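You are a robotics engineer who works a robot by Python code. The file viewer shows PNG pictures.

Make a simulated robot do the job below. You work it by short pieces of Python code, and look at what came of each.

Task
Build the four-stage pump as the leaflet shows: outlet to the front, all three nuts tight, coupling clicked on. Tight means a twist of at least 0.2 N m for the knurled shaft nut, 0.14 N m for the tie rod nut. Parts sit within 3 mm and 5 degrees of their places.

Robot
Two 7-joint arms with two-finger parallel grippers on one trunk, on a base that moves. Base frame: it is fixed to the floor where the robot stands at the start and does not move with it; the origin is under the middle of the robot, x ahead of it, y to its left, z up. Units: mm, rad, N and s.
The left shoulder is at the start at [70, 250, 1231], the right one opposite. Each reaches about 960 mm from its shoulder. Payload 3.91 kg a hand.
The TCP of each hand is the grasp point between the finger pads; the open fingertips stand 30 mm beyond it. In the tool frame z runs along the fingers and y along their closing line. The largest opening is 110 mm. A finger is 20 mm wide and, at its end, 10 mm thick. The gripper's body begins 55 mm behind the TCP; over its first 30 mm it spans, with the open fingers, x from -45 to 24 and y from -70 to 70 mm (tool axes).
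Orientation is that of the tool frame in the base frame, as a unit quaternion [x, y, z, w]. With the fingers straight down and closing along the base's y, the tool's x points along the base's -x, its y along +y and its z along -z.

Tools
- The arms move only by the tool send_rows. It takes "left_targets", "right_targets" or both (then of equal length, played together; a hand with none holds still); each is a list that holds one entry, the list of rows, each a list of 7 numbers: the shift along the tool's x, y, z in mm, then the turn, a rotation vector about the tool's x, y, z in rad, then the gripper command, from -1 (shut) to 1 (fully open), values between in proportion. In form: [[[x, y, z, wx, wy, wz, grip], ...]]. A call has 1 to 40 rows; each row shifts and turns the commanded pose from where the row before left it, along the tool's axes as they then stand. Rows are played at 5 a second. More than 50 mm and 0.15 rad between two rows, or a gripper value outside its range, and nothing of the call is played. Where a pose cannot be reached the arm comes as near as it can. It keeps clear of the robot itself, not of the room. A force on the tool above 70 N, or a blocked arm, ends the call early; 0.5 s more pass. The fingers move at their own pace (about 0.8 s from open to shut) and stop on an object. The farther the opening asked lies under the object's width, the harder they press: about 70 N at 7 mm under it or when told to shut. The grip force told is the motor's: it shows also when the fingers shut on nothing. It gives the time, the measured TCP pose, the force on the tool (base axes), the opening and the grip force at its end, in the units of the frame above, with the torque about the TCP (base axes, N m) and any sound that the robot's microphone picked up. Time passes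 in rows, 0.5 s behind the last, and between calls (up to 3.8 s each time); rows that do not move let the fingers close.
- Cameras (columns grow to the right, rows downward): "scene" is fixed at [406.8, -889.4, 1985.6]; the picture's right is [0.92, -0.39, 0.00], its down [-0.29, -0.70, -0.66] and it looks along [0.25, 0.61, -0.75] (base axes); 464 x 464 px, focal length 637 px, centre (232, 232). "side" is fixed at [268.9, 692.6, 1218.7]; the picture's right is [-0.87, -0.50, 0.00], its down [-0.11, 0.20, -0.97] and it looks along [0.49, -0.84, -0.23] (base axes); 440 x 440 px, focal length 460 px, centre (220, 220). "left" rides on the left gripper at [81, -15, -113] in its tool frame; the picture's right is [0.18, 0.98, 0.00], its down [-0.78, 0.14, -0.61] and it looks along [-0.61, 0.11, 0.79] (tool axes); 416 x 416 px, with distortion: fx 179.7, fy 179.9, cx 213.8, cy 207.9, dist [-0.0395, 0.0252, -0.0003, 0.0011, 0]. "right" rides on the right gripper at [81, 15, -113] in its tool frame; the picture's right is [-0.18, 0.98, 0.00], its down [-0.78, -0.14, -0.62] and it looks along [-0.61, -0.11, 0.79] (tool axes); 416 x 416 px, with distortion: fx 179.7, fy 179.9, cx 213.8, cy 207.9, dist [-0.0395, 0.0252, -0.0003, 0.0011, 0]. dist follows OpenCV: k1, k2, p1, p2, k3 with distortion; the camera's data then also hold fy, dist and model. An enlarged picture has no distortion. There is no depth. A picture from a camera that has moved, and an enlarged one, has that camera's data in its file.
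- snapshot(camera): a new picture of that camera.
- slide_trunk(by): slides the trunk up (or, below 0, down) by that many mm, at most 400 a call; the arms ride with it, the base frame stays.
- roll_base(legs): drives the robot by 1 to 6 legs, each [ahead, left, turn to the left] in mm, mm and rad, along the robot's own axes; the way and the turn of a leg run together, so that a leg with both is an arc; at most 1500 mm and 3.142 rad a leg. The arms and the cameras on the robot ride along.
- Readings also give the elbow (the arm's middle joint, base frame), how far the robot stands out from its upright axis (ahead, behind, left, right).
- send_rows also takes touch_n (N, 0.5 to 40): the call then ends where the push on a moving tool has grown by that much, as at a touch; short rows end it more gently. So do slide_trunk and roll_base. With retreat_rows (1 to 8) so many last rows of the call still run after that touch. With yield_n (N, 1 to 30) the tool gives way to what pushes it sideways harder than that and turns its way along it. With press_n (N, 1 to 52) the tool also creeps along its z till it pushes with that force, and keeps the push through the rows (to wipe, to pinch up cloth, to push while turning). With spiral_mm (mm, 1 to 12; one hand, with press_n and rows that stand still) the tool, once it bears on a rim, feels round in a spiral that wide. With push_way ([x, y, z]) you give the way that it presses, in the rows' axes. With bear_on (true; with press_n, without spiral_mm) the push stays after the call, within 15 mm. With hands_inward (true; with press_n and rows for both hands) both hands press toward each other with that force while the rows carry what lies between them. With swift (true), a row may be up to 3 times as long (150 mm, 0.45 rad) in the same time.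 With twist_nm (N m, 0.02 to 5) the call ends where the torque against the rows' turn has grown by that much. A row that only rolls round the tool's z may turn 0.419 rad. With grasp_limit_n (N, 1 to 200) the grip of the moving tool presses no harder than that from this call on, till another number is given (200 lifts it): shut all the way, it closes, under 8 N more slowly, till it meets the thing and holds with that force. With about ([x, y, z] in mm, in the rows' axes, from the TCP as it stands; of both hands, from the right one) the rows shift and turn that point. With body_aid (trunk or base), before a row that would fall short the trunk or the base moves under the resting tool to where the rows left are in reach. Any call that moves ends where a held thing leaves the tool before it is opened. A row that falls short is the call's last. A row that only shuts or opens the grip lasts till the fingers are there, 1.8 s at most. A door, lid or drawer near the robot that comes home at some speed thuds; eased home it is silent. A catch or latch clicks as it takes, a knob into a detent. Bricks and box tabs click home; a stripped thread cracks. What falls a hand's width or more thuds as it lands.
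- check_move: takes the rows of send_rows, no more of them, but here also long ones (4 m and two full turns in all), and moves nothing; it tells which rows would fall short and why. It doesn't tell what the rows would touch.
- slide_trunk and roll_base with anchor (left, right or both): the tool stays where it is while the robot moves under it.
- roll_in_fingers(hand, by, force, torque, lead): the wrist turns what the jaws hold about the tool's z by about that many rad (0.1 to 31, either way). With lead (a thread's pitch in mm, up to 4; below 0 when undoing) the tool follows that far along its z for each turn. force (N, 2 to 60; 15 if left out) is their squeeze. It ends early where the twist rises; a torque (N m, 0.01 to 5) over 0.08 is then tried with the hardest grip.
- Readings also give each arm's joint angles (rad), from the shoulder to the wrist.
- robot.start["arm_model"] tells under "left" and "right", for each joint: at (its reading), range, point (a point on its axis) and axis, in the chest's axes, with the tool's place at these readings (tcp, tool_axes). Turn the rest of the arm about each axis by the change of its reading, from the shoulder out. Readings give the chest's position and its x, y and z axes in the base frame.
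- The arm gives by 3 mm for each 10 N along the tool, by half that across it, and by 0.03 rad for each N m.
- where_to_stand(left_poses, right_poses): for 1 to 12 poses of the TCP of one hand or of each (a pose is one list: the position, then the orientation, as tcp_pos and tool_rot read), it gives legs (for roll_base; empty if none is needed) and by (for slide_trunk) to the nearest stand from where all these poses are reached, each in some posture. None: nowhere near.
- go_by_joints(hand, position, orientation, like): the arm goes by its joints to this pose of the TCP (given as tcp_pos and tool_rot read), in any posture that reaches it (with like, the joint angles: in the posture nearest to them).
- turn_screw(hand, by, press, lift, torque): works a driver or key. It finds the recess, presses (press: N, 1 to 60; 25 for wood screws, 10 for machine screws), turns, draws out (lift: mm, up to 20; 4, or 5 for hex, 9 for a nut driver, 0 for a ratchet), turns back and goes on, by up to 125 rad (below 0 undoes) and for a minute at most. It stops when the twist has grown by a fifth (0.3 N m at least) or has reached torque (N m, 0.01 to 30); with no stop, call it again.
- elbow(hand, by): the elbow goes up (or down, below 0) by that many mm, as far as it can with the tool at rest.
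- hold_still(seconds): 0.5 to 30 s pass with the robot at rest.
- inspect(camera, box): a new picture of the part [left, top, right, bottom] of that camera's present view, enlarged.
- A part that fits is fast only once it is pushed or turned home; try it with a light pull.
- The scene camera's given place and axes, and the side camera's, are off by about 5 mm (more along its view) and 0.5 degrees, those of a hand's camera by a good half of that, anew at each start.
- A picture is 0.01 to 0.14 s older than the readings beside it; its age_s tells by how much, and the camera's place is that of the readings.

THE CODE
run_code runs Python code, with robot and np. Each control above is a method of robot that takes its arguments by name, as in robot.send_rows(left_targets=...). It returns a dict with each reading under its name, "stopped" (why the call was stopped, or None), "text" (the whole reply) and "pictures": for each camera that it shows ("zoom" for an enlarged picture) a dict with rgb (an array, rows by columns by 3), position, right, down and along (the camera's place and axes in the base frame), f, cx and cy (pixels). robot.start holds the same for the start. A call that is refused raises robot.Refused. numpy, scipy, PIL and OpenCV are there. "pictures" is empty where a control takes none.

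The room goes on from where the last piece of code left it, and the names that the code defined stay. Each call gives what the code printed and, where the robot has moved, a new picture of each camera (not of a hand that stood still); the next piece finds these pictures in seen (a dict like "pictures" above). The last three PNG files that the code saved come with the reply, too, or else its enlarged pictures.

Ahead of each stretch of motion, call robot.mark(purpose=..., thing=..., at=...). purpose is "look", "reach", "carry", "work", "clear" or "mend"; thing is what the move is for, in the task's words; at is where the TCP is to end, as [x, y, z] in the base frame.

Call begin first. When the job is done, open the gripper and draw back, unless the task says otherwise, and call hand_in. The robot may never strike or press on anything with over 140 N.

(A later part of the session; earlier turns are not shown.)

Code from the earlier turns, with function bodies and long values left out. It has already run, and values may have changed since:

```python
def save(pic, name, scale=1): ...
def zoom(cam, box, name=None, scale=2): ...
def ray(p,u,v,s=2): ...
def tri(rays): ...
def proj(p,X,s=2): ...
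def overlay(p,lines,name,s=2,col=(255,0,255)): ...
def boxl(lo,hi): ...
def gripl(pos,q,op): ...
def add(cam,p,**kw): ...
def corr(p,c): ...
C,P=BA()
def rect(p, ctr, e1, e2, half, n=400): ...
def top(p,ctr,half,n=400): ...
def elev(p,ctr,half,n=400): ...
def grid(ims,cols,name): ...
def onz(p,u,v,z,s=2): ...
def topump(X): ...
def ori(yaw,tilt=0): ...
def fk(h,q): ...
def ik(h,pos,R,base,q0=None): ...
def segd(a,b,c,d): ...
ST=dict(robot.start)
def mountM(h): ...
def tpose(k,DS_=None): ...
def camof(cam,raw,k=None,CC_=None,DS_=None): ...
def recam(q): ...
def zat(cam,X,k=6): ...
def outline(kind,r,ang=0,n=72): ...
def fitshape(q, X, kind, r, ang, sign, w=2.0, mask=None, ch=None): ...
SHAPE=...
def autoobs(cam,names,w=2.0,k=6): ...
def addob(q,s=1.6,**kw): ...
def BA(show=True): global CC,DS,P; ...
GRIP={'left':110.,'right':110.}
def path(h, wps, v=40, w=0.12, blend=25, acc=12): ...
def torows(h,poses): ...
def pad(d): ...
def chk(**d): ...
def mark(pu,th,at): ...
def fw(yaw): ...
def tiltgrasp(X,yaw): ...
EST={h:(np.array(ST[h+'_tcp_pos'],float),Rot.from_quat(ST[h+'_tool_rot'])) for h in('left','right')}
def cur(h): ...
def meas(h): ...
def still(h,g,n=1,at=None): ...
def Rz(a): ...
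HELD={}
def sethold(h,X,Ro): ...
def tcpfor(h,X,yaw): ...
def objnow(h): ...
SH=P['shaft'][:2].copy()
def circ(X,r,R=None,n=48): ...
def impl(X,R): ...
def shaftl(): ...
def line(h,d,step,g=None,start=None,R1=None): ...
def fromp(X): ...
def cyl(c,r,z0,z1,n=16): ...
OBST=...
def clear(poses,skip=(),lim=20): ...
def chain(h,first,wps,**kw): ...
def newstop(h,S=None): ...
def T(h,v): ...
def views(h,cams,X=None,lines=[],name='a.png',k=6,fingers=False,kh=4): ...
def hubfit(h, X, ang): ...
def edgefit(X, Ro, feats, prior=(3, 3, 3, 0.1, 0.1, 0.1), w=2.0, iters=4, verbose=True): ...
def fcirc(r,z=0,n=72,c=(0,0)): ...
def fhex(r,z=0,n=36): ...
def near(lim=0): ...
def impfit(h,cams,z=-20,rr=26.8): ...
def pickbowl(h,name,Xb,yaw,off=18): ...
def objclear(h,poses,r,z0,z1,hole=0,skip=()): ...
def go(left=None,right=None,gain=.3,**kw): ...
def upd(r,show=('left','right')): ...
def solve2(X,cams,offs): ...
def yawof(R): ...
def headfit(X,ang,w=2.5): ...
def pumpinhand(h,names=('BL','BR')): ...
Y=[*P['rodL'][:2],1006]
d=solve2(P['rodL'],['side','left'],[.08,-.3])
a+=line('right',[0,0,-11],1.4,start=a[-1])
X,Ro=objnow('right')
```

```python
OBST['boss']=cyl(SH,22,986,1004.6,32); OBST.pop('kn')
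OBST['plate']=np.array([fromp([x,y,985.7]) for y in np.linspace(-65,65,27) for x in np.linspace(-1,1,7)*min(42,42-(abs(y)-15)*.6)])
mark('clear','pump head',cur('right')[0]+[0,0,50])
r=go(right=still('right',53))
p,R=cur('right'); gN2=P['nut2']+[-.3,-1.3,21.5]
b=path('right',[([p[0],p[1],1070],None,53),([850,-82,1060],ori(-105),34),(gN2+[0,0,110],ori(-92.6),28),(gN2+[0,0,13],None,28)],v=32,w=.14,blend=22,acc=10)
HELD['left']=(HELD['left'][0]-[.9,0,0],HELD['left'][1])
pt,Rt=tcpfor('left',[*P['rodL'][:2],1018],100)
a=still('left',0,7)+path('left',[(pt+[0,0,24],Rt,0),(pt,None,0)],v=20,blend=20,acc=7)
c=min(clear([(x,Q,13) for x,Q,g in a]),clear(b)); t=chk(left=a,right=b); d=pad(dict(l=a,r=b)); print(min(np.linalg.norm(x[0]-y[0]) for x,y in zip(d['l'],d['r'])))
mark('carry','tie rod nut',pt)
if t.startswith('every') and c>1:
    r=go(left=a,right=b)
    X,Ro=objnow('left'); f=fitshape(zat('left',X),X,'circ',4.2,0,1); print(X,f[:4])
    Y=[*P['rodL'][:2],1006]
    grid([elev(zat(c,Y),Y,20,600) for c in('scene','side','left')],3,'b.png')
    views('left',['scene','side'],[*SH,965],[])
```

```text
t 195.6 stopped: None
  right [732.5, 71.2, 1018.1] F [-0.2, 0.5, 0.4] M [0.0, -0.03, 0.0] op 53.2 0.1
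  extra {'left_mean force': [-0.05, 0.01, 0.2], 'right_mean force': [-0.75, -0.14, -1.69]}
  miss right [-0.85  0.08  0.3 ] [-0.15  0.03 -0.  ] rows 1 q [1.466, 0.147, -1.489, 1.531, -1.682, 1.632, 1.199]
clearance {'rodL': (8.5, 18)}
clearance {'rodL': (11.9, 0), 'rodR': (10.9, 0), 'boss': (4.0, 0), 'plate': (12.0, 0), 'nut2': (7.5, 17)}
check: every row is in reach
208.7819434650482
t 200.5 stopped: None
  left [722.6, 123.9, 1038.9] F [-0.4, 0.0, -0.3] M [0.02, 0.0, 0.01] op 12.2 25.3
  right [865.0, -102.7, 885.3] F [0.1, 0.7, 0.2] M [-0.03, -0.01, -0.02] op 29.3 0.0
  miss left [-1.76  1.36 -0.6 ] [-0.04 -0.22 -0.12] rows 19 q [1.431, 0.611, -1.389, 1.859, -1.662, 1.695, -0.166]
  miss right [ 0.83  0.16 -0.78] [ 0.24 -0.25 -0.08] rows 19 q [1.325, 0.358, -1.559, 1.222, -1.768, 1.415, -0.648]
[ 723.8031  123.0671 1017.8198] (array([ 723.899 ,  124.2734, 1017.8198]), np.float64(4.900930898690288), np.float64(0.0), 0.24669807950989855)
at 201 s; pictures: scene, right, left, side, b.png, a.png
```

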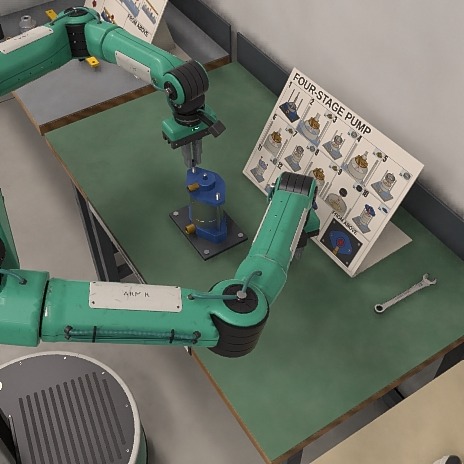

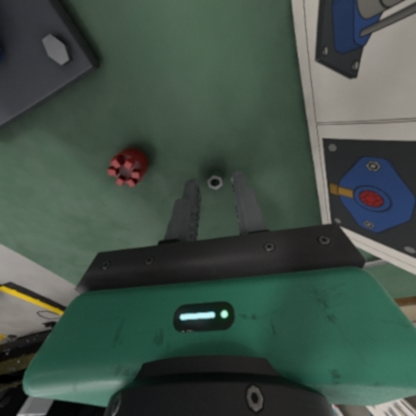

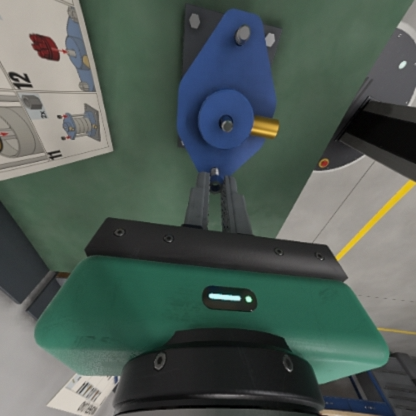

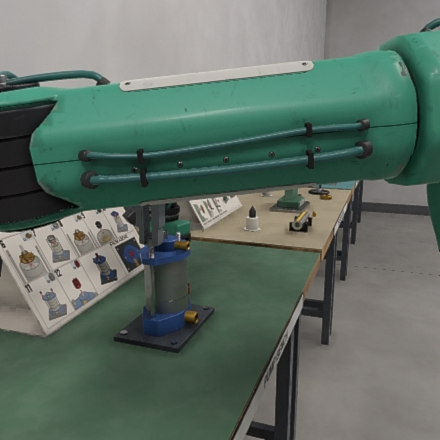

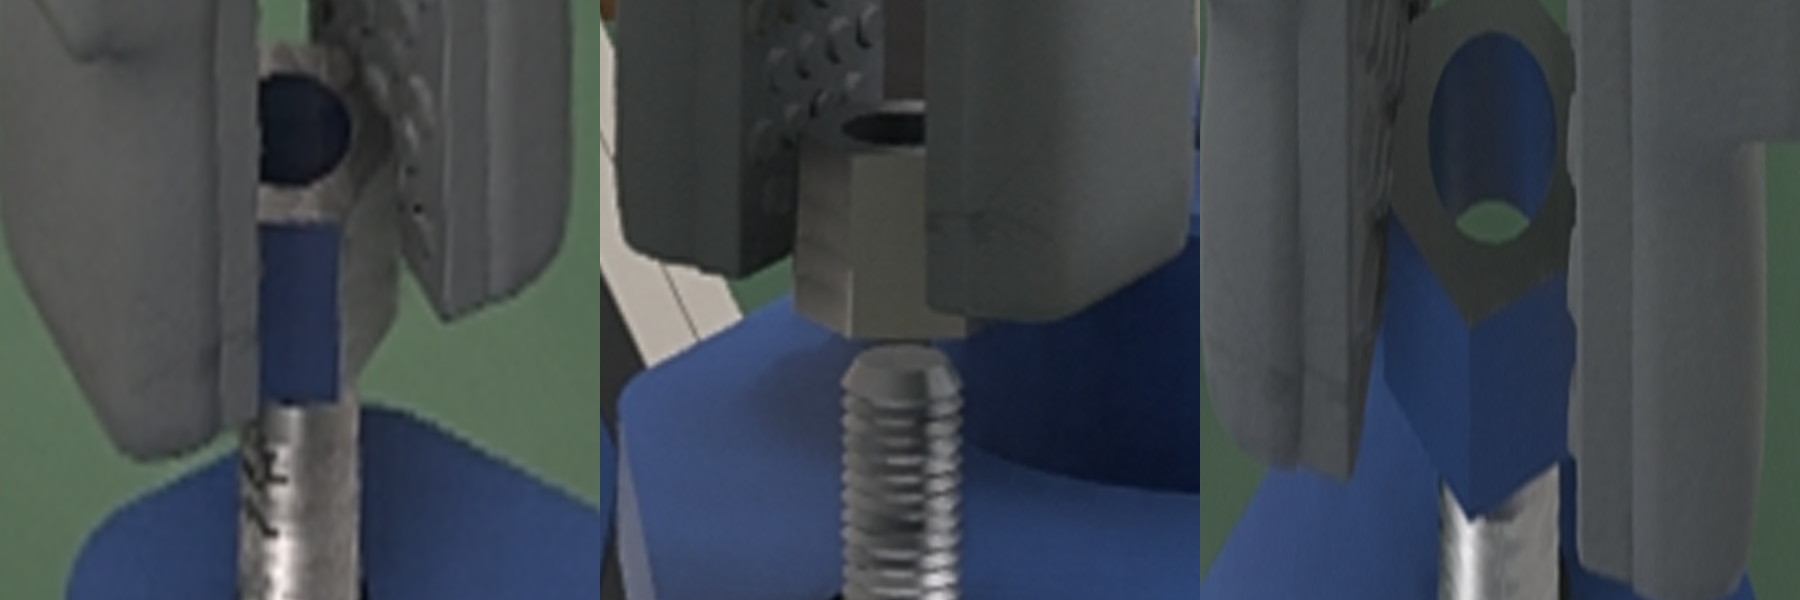

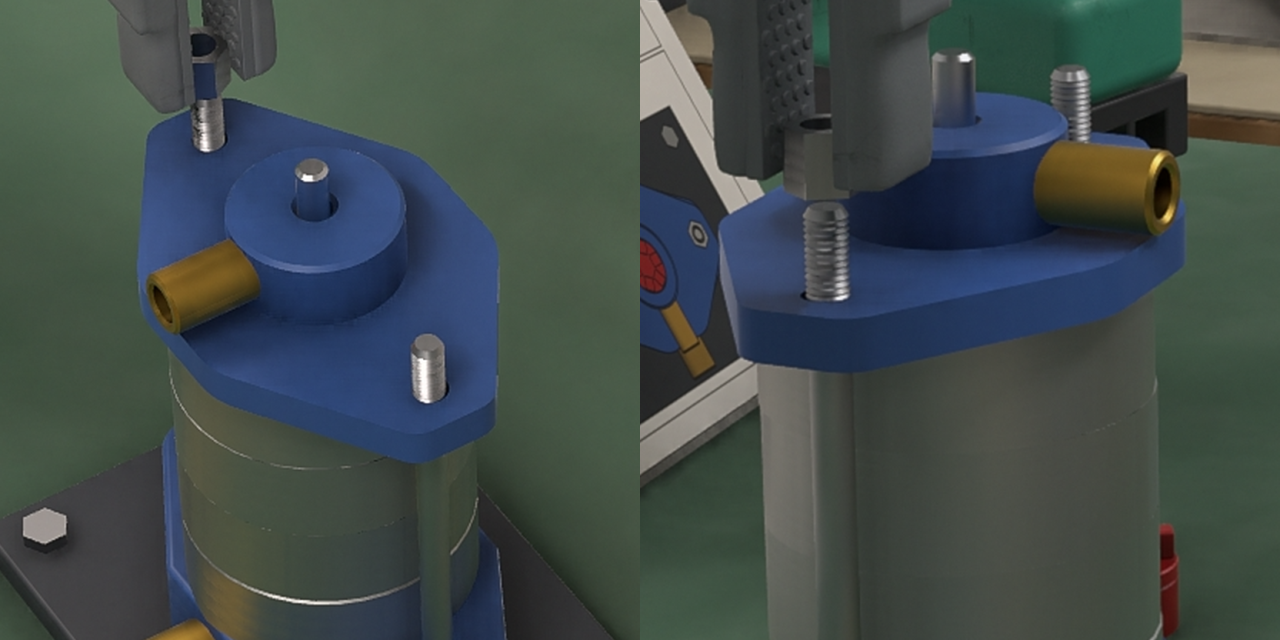

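```python
d=solve2(P['rodL'],['scene','side','left'],[-.8,.17,-.47]); print(d)
a=line('left',[-d[0],-d[1],-2],4); a+=line('left',[0,0,-19],1.5,start=a[-1])
mark('carry','tie rod nut',a[-1][0])
r=go(left=a,touch_n=4); X,Ro=objnow('left'); print(X)
Y=[*P['rodL'][:2],998]
grid([elev(zat(c,Y),Y,20,600) for c in('scene','side','left')],3,'b.png')
```

```text
[-0.6771  0.5446]
t 203.5 stopped: stopped in row 12 (left hand): the force on the tool changed by as much as was asked; the commanded pose now lies on the row's line, as far along as the tool got
  left [723.4, 122.7, 1024.4] F [2.1, 1.8, 1.0] M [0.03, 0.02, 0.0] op 12.2 25.5
  miss left [-1.11  0.3   0.01] [-0.12 -0.08 -0.08] rows 14 q [1.41, 0.609, -1.401, 1.855, -1.684, 1.676, -0.168]
[ 724.1559  122.5984 1002.8894]
at 203 s; pictures: scene, left, side, b.png
```

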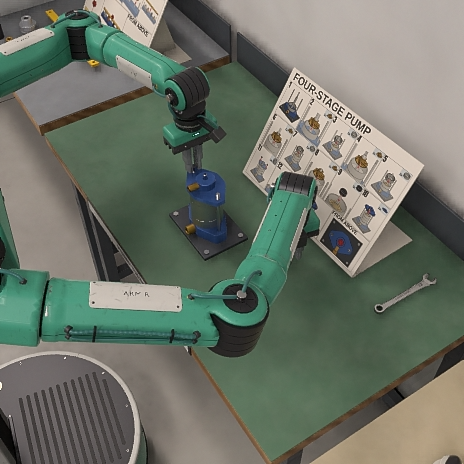

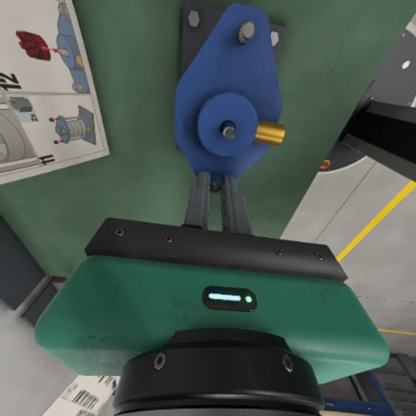

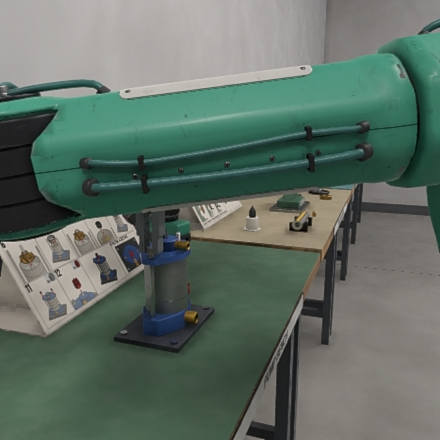

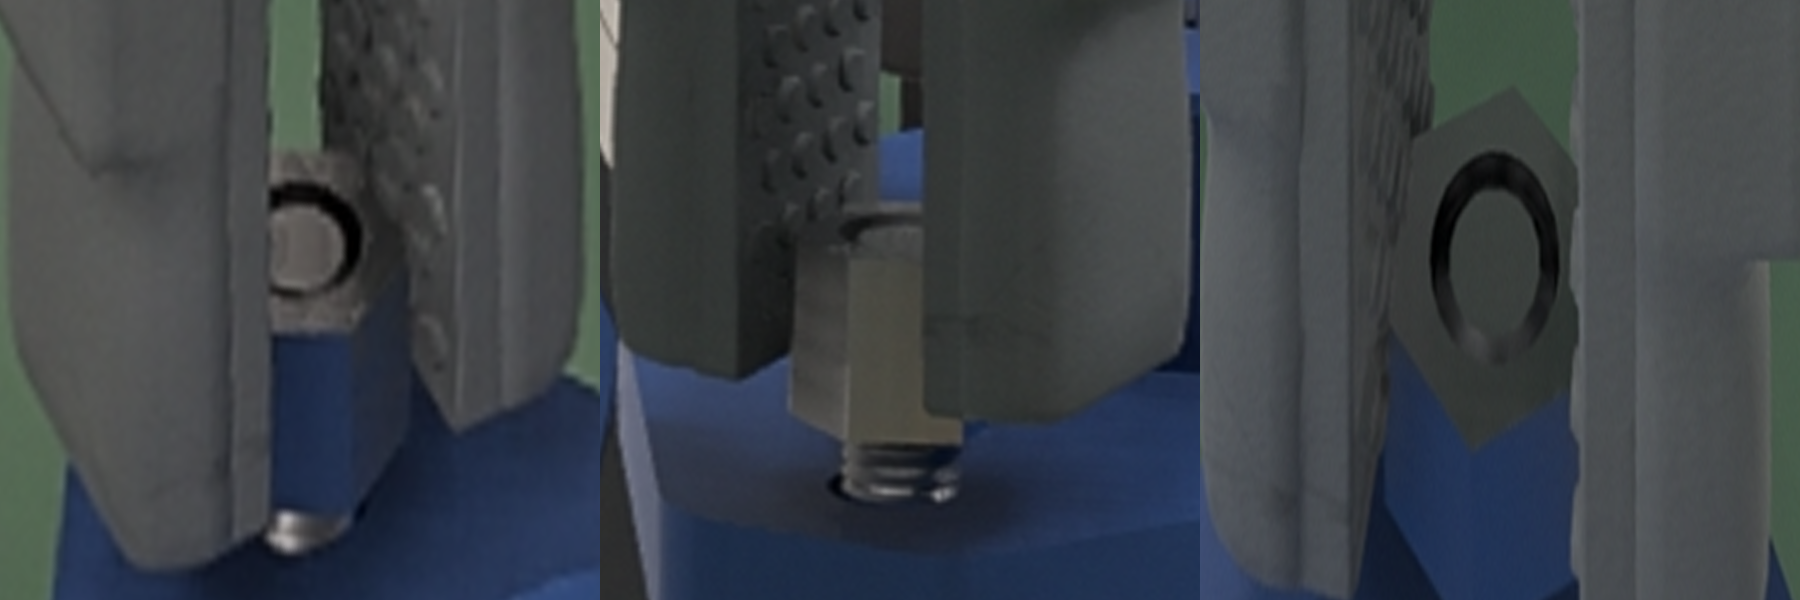

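```python
before=elev(zat('scene',[*SH,985]),[*SH,985],60,720)
mark('work','tie rod nut',cur('left')[0]-[0,0,4])
r=robot.roll_in_fingers(hand='left',by=25,force=18,torque=0.22,lead=1.25); upd(r,['left']); print(ST['left_joint angles'],ST['left_elbow'])
EST['left']=meas('left'); GRIP['left']=ST['left_opening']; print(yawof(cur('left')[1]))
Y=[*P['rodL'][:2],995]
grid([elev(zat(c,Y),Y,20,600) for c in('scene','side','left')],3,'b.png')
grid([before,elev(zat('scene',[*SH,985]),[*SH,985],60,720)],2,'a.png')
```

```text
t 258.0 stopped: None
  left [724.0, 121.9, 1020.3] F [0.7, 0.1, -0.7] M [-0.01, 0.0, 0.05] op 20.4 0.1
  extra {'left_mean force': [-0.14, 0.4, -0.25], 'right_mean force': [-0.01, 0.09, -0.36], 'fingers rolled': 24.993, 'strokes': 10}
[1.297, 0.59, -1.269, 1.857, -1.761, 1.765, -0.077] [572.8, 456.5, 1146.1]
-253.99041978260473
at 258 s; pictures: scene, left, side, b.png, a.png
```

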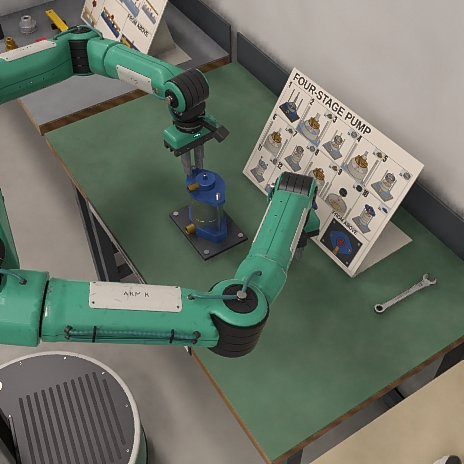

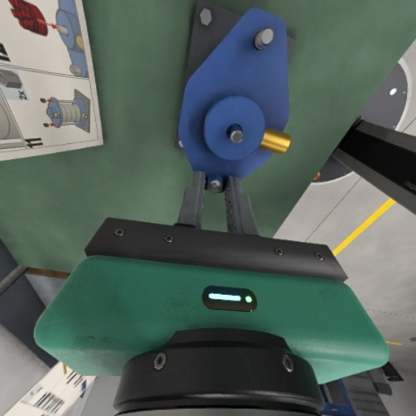

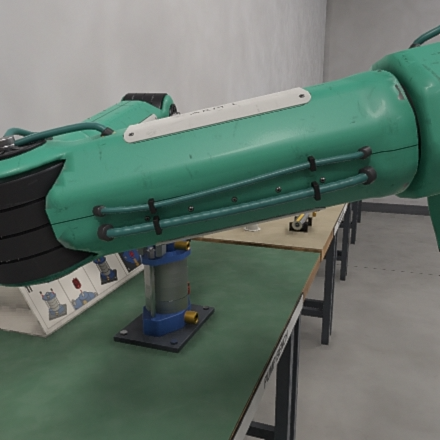

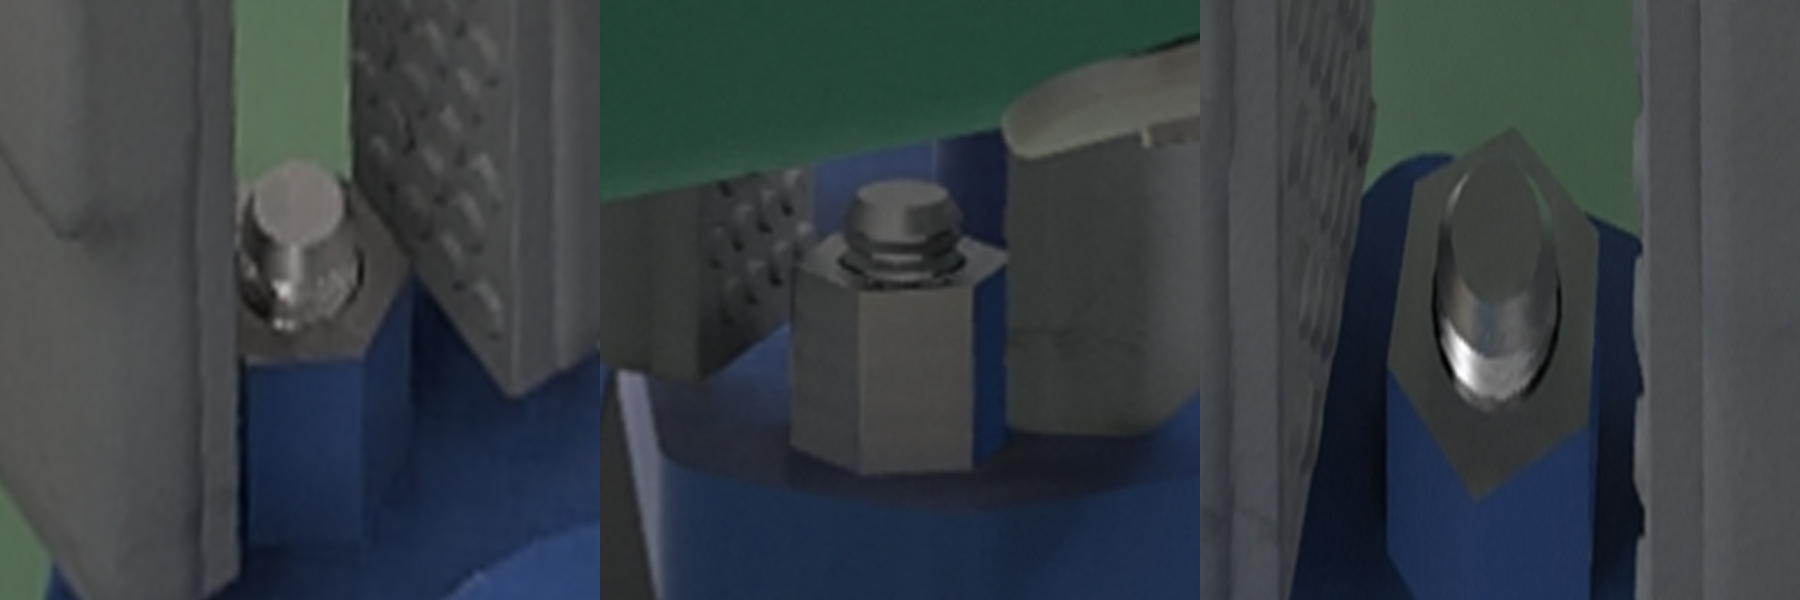

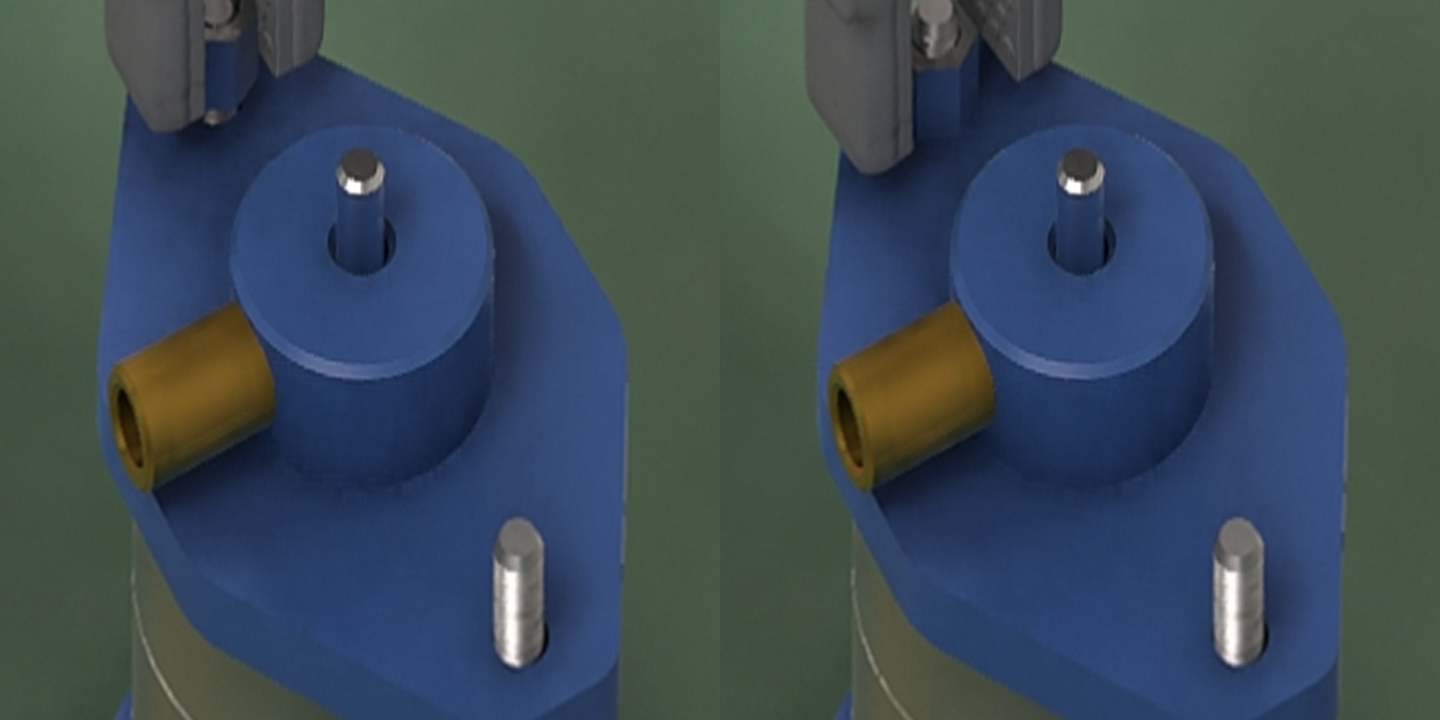

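```python
r=robot.roll_in_fingers(hand='left',by=4.2,force=18,torque=0.22,lead=1.25); upd(r,['left']); print(ST['left_joint angles'],ST['left_elbow'])
EST['left']=meas('left'); GRIP['left']=ST['left_opening']; print(yawof(cur('left')[1]))
grid([elev(zat(c,Y),Y,20,600) for c in('scene','side','left')],3,'b.png')
grid([before,elev(zat('scene',[*SH,985]),[*SH,985],60,720)],2,'a.png')
```

```text
t 284.2 stopped: the twist at the wrist rose to the torque asked for
  left [723.9, 121.6, 1019.9] F [0.6, -0.9, 0.0] M [0.0, 0.0, -0.02] op 20.8 0.0
  extra {'left_mean force': [0.29, 0.2, -0.09], 'right_mean force': [0.05, -0.1, -0.04], 'fingers rolled': 3.578, 'strokes': 6}
[1.272, 0.583, -1.239, 1.861, -1.782, 1.785, 0.466] [571.3, 456.6, 1135.4]
-222.7062981641683
at 284 s; pictures: scene, left, side, b.png, a.png
```

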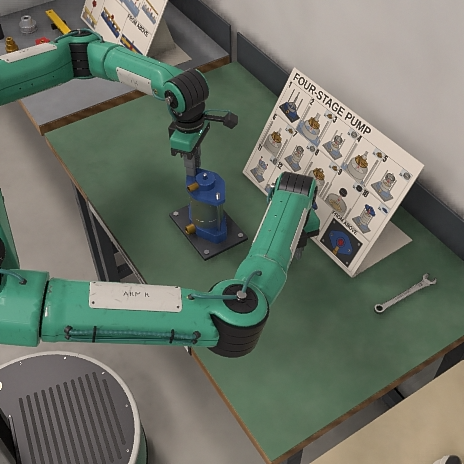

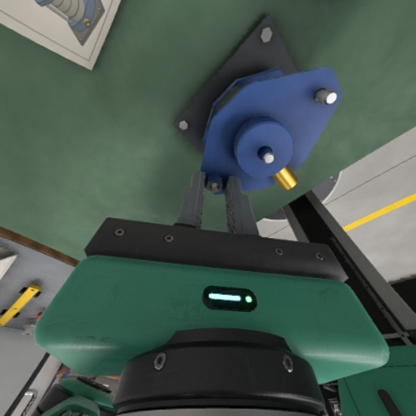

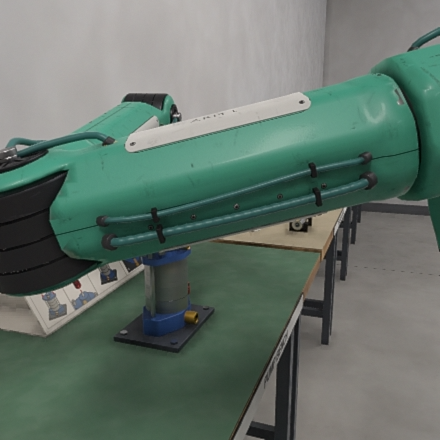

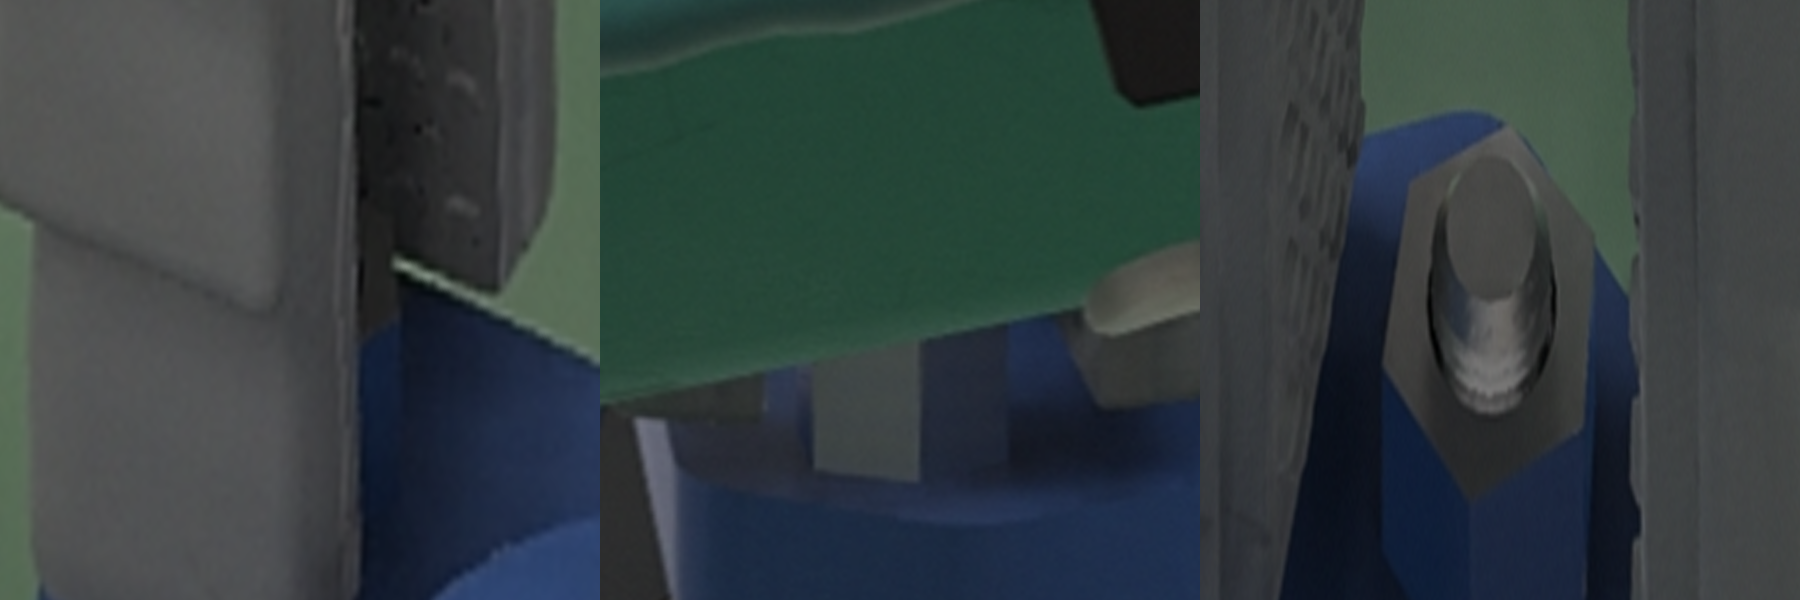

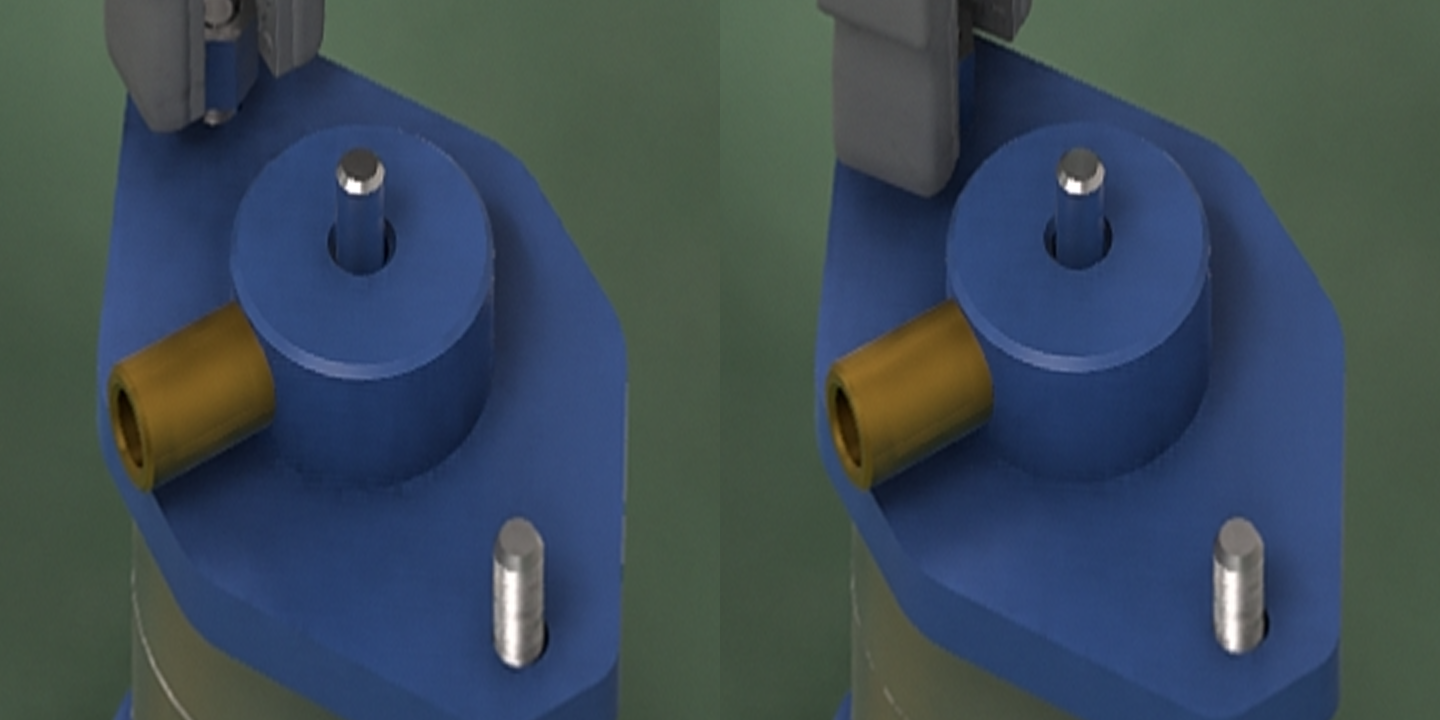

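```python
OBST['n1']=cyl(P['rodL'],7.5,986,997.5)
f=fitshape(zat('right',P['nut2']),P['nut2'],'hex',6.5,27.4,-1,w=3); print(f[:4],cur('right')[0]); assert f[3]<.06
Xn=f[0]+.5*fw(-92.6); gN2=Xn+[0,0,21.3]
p,R=cur('left'); WL=np.array([735,290,1160.])
a=path('left',[(p+[0,0,60],None,21),(WL,ori(165),30)],v=28,blend=30,acc=9)
b=line('right',gN2-cur('right')[0],2.5,g=24,R1=ori(f[2]-120))
c=clear(a); t=chk(left=a,right=b); assert t.startswith('every')
mark('clear','tie rod nut',WL)
r=go(left=a,right=b); print(ST['left_elbow'])
mark('reach','tie rod nut',gN2)
r=go(right=still('right',0),grasp_limit_n=30)
f2=fitshape(zat('right',Xn),Xn,'circ',4.2,0,1); print(f2[:4]); assert 10<ST['right_opening']<14.5
sethold('right',f2[0]+.5*fw(-92.6),Rz(f[2]-120)); del OBST['nut2']
p,R=cur('right'); pt,Rt=tcpfor('right',[P['rodR'][0],P['rodR'][1]-.5,1018],-125)
b=path('right',[(p+[0,0,70],None,0),([835,-72,pt[2]+14],ori(-110),0),(pt+[0,0,14],Rt,0),(pt,None,0)],v=32,blend=50,acc=10)
c=min(clear([(x,Q,13) for x,Q,g in b]),objclear('right',b,7.5,-12.3,0,0)); t=chk(right=b); mark('carry','tie rod nut',pt)
if t.startswith('every') and c>3:
    r=go(right=b); print(objnow('right')[0])
    Y=[*P['rodR'][:2],1006]
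    grid([elev(zat(c,Y),Y,20,600) for c in('side','left','right')],3,'b.png')
```

```text
(array([ 863.817 , -102.6188,  851.5789]), np.float64(6.508910969582635), np.float64(27.600599738678746), 0.010166009044159674) [ 864.4195 -102.8088  885.8452]
clearance {'rodL': (5.5, 0), 'boss': (10.4, 0), 'plate': (12.4, 0), 'n1': (2.2, 0)}
check: every row is in reach
t 287.8 stopped: None
  left [735.8, 291.8, 1160.7] F [-0.6, 0.4, 0.7] M [0.02, -0.01, -0.04] op 28.9 0.1
  right [864.5, -102.2, 873.0] F [0.0, -0.2, 1.0] M [0.01, -0.01, 0.03] op 24.8 0.1
  miss left [0.8 1.8 0.7] [-0.36 -0.07  0.18] rows 12 q [1.628, 0.927, -1.319, 1.815, -1.466, 1.843, 0.646]
  miss right [0.71 0.92 0.12] [ 0.24 -0.25 -0.28] rows 12 q [1.307, 0.353, -1.566, 1.204, -1.777, 1.396, -0.654]
[495.4, 558.1, 1251.9]
t 289.3 stopped: None
  right [864.9, -102.1, 872.9] F [-0.8, 0.0, 0.7] M [0.03, 0.04, -0.02] op 12.3 25.4
  extra {'left_mean force': [-0.2, -0.16, 0.01], 'right_mean force': [-0.04, 0.0, -0.17]}
  miss right [ 0.89  0.74 -0.02] [0.34 0.15 0.21] rows 1 q [1.307, 0.353, -1.564, 1.201, -1.773, 1.396, -0.665]
(array([ 864.0657, -102.9928,  851.5789]), np.float64(4.261867859267467), np.float64(0.0), 0.01110179233790526)
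held [-0.95 -0.2  21.33]
clearance {'rodR': (8.2, 13), 'boss': (12.3, 13)}
part clearance {'rodR': (4.3, 13)}
check: every row is in reach
t 292.6 stopped: None
  right [742.6, 21.5, 1037.6] F [-0.8, 0.3, 0.1] M [-0.01, 0.01, 0.01] op 12.3 26.2
  miss right [-0.38  0.84 -1.73] [ 0.18  0.02 -0.06] rows 14 q [1.487, 0.264, -1.461, 1.6, -1.653, 1.651, 0.37]
[ 742.1981   20.3242 1017.48  ]
at 293 s; pictures: scene, right, left, side, b.png
```

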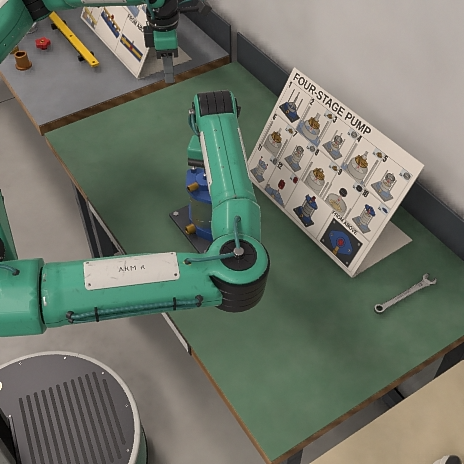

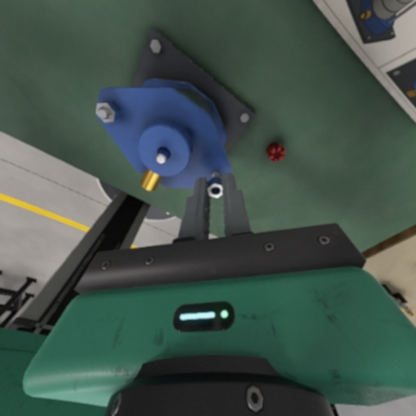

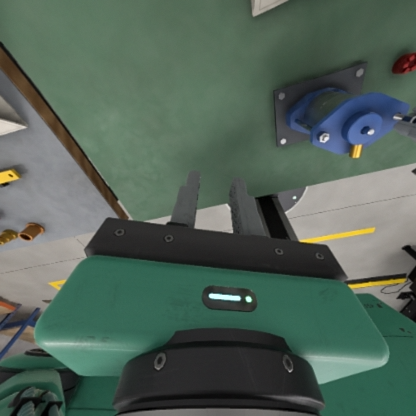

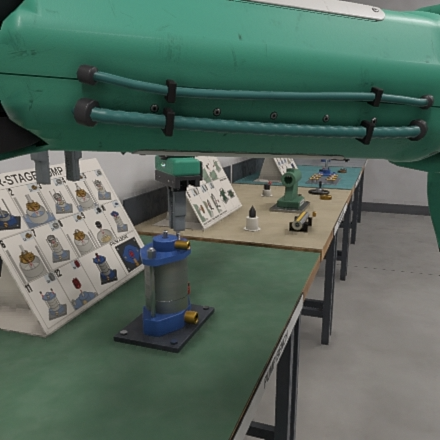

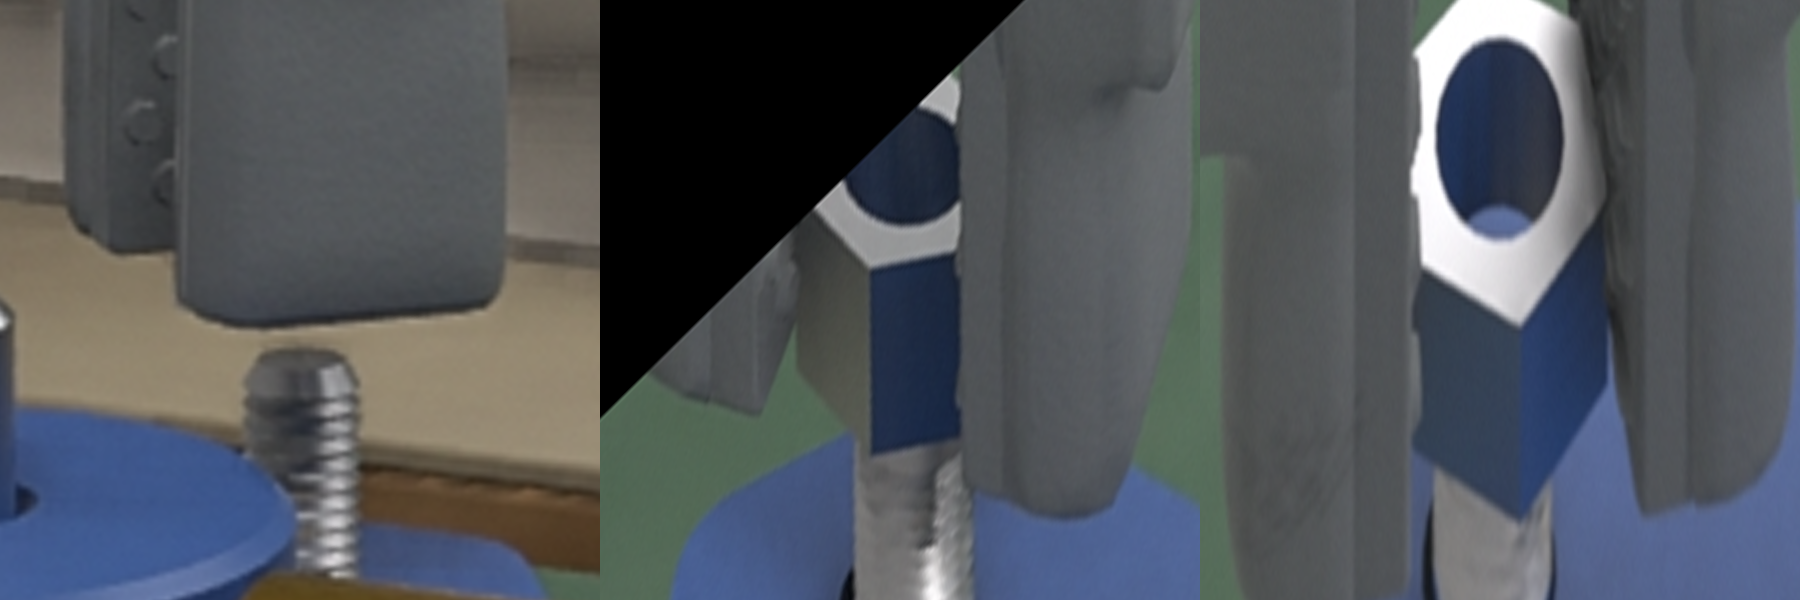

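```python
d=solve2(P['rodR'],['side','left','right'],[-.75,-.45,.47]); print(d)
a=line('right',[-d[0],-d[1],-2],4); a+=line('right',[0,0,-17],1.5,start=a[-1])
mark('carry','tie rod nut',a[-1][0])
r=go(right=a,touch_n=4); X,Ro=objnow('right'); print(X)
Y=[*P['rodR'][:2],998]
grid([elev(zat(c,Y),Y,20,600) for c in('side','left','right')],3,'b.png')
```

```text
[0.4602 0.8566]
t 295.9 stopped: stopped in row 13 (right hand): the force on the tool changed by as much as was asked; the commanded pose now lies on the row's line, as far along as the tool got
  right [741.8, 19.2, 1022.5] F [0.6, -1.1, 0.4] M [-0.04, -0.01, -0.02] op 12.3 26.2
  miss right [-0.61 -0.86 -0.  ] [-0.17 -0.4  -0.19] rows 13 q [1.47, 0.265, -1.48, 1.607, -1.679, 1.635, 0.375]
[ 741.6004   19.1916 1001.1697]
at 296 s; pictures: scene, right, side, b.png
```

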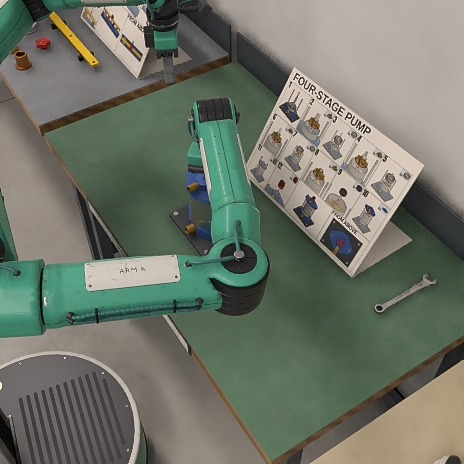

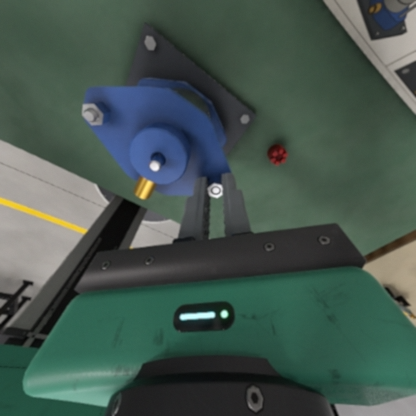

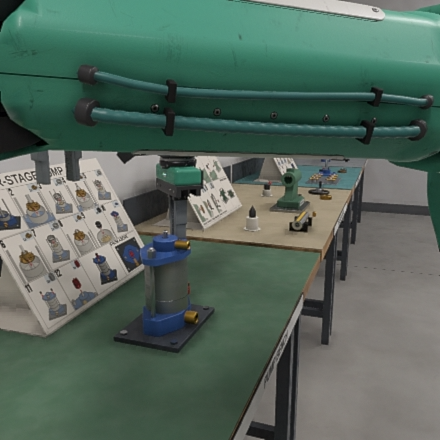

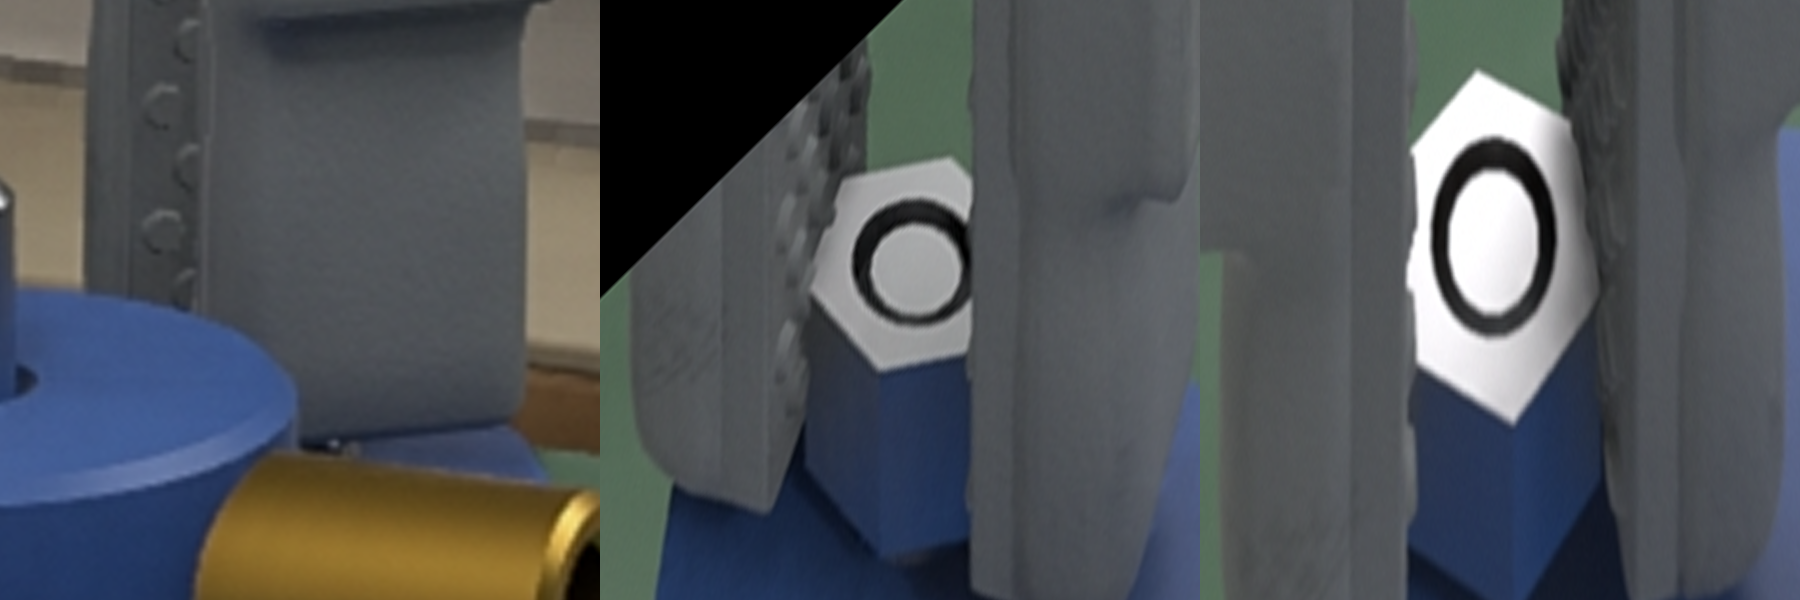

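```python
bs=elev(zat('side',[*SH,985]),[*SH,985],50,750)
mark('work','tie rod nut',cur('right')[0]-[0,0,5.5])
r=robot.roll_in_fingers(hand='right',by=31,force=18,torque=0.07,lead=1.25); upd(r,['right']); print(ST['right_joint angles'],ST['right_elbow'])
EST['right']=meas('right'); GRIP['right']=ST['right_opening']; print(yawof(cur('right')[1]))
Y=[*P['rodR'][:2],995]
grid([elev(zat(c,Y),Y,20,600) for c in('side','left','right')],3,'b.png')
grid([bs,elev(zat('side',[*SH,985]),[*SH,985],50,750)],2,'a.png')
```

```text
t 353.1 stopped: None
  right [743.0, 20.5, 1019.9] F [-0.5, 0.3, 0.0] M [-0.05, -0.01, 0.03] op 20.6 0.0
  extra {'left_mean force': [-0.08, -0.13, 0.14], 'right_mean force': [0.18, -0.22, 0.2], 'fingers rolled': 22.166, 'strokes': 11}
[1.381, 0.248, -1.375, 1.6, -1.765, 1.73, 2.646] [627.4, -327.5, 1158.7]
-256.0308464721081
at 353 s; pictures: scene, right, side, b.png, a.png
```

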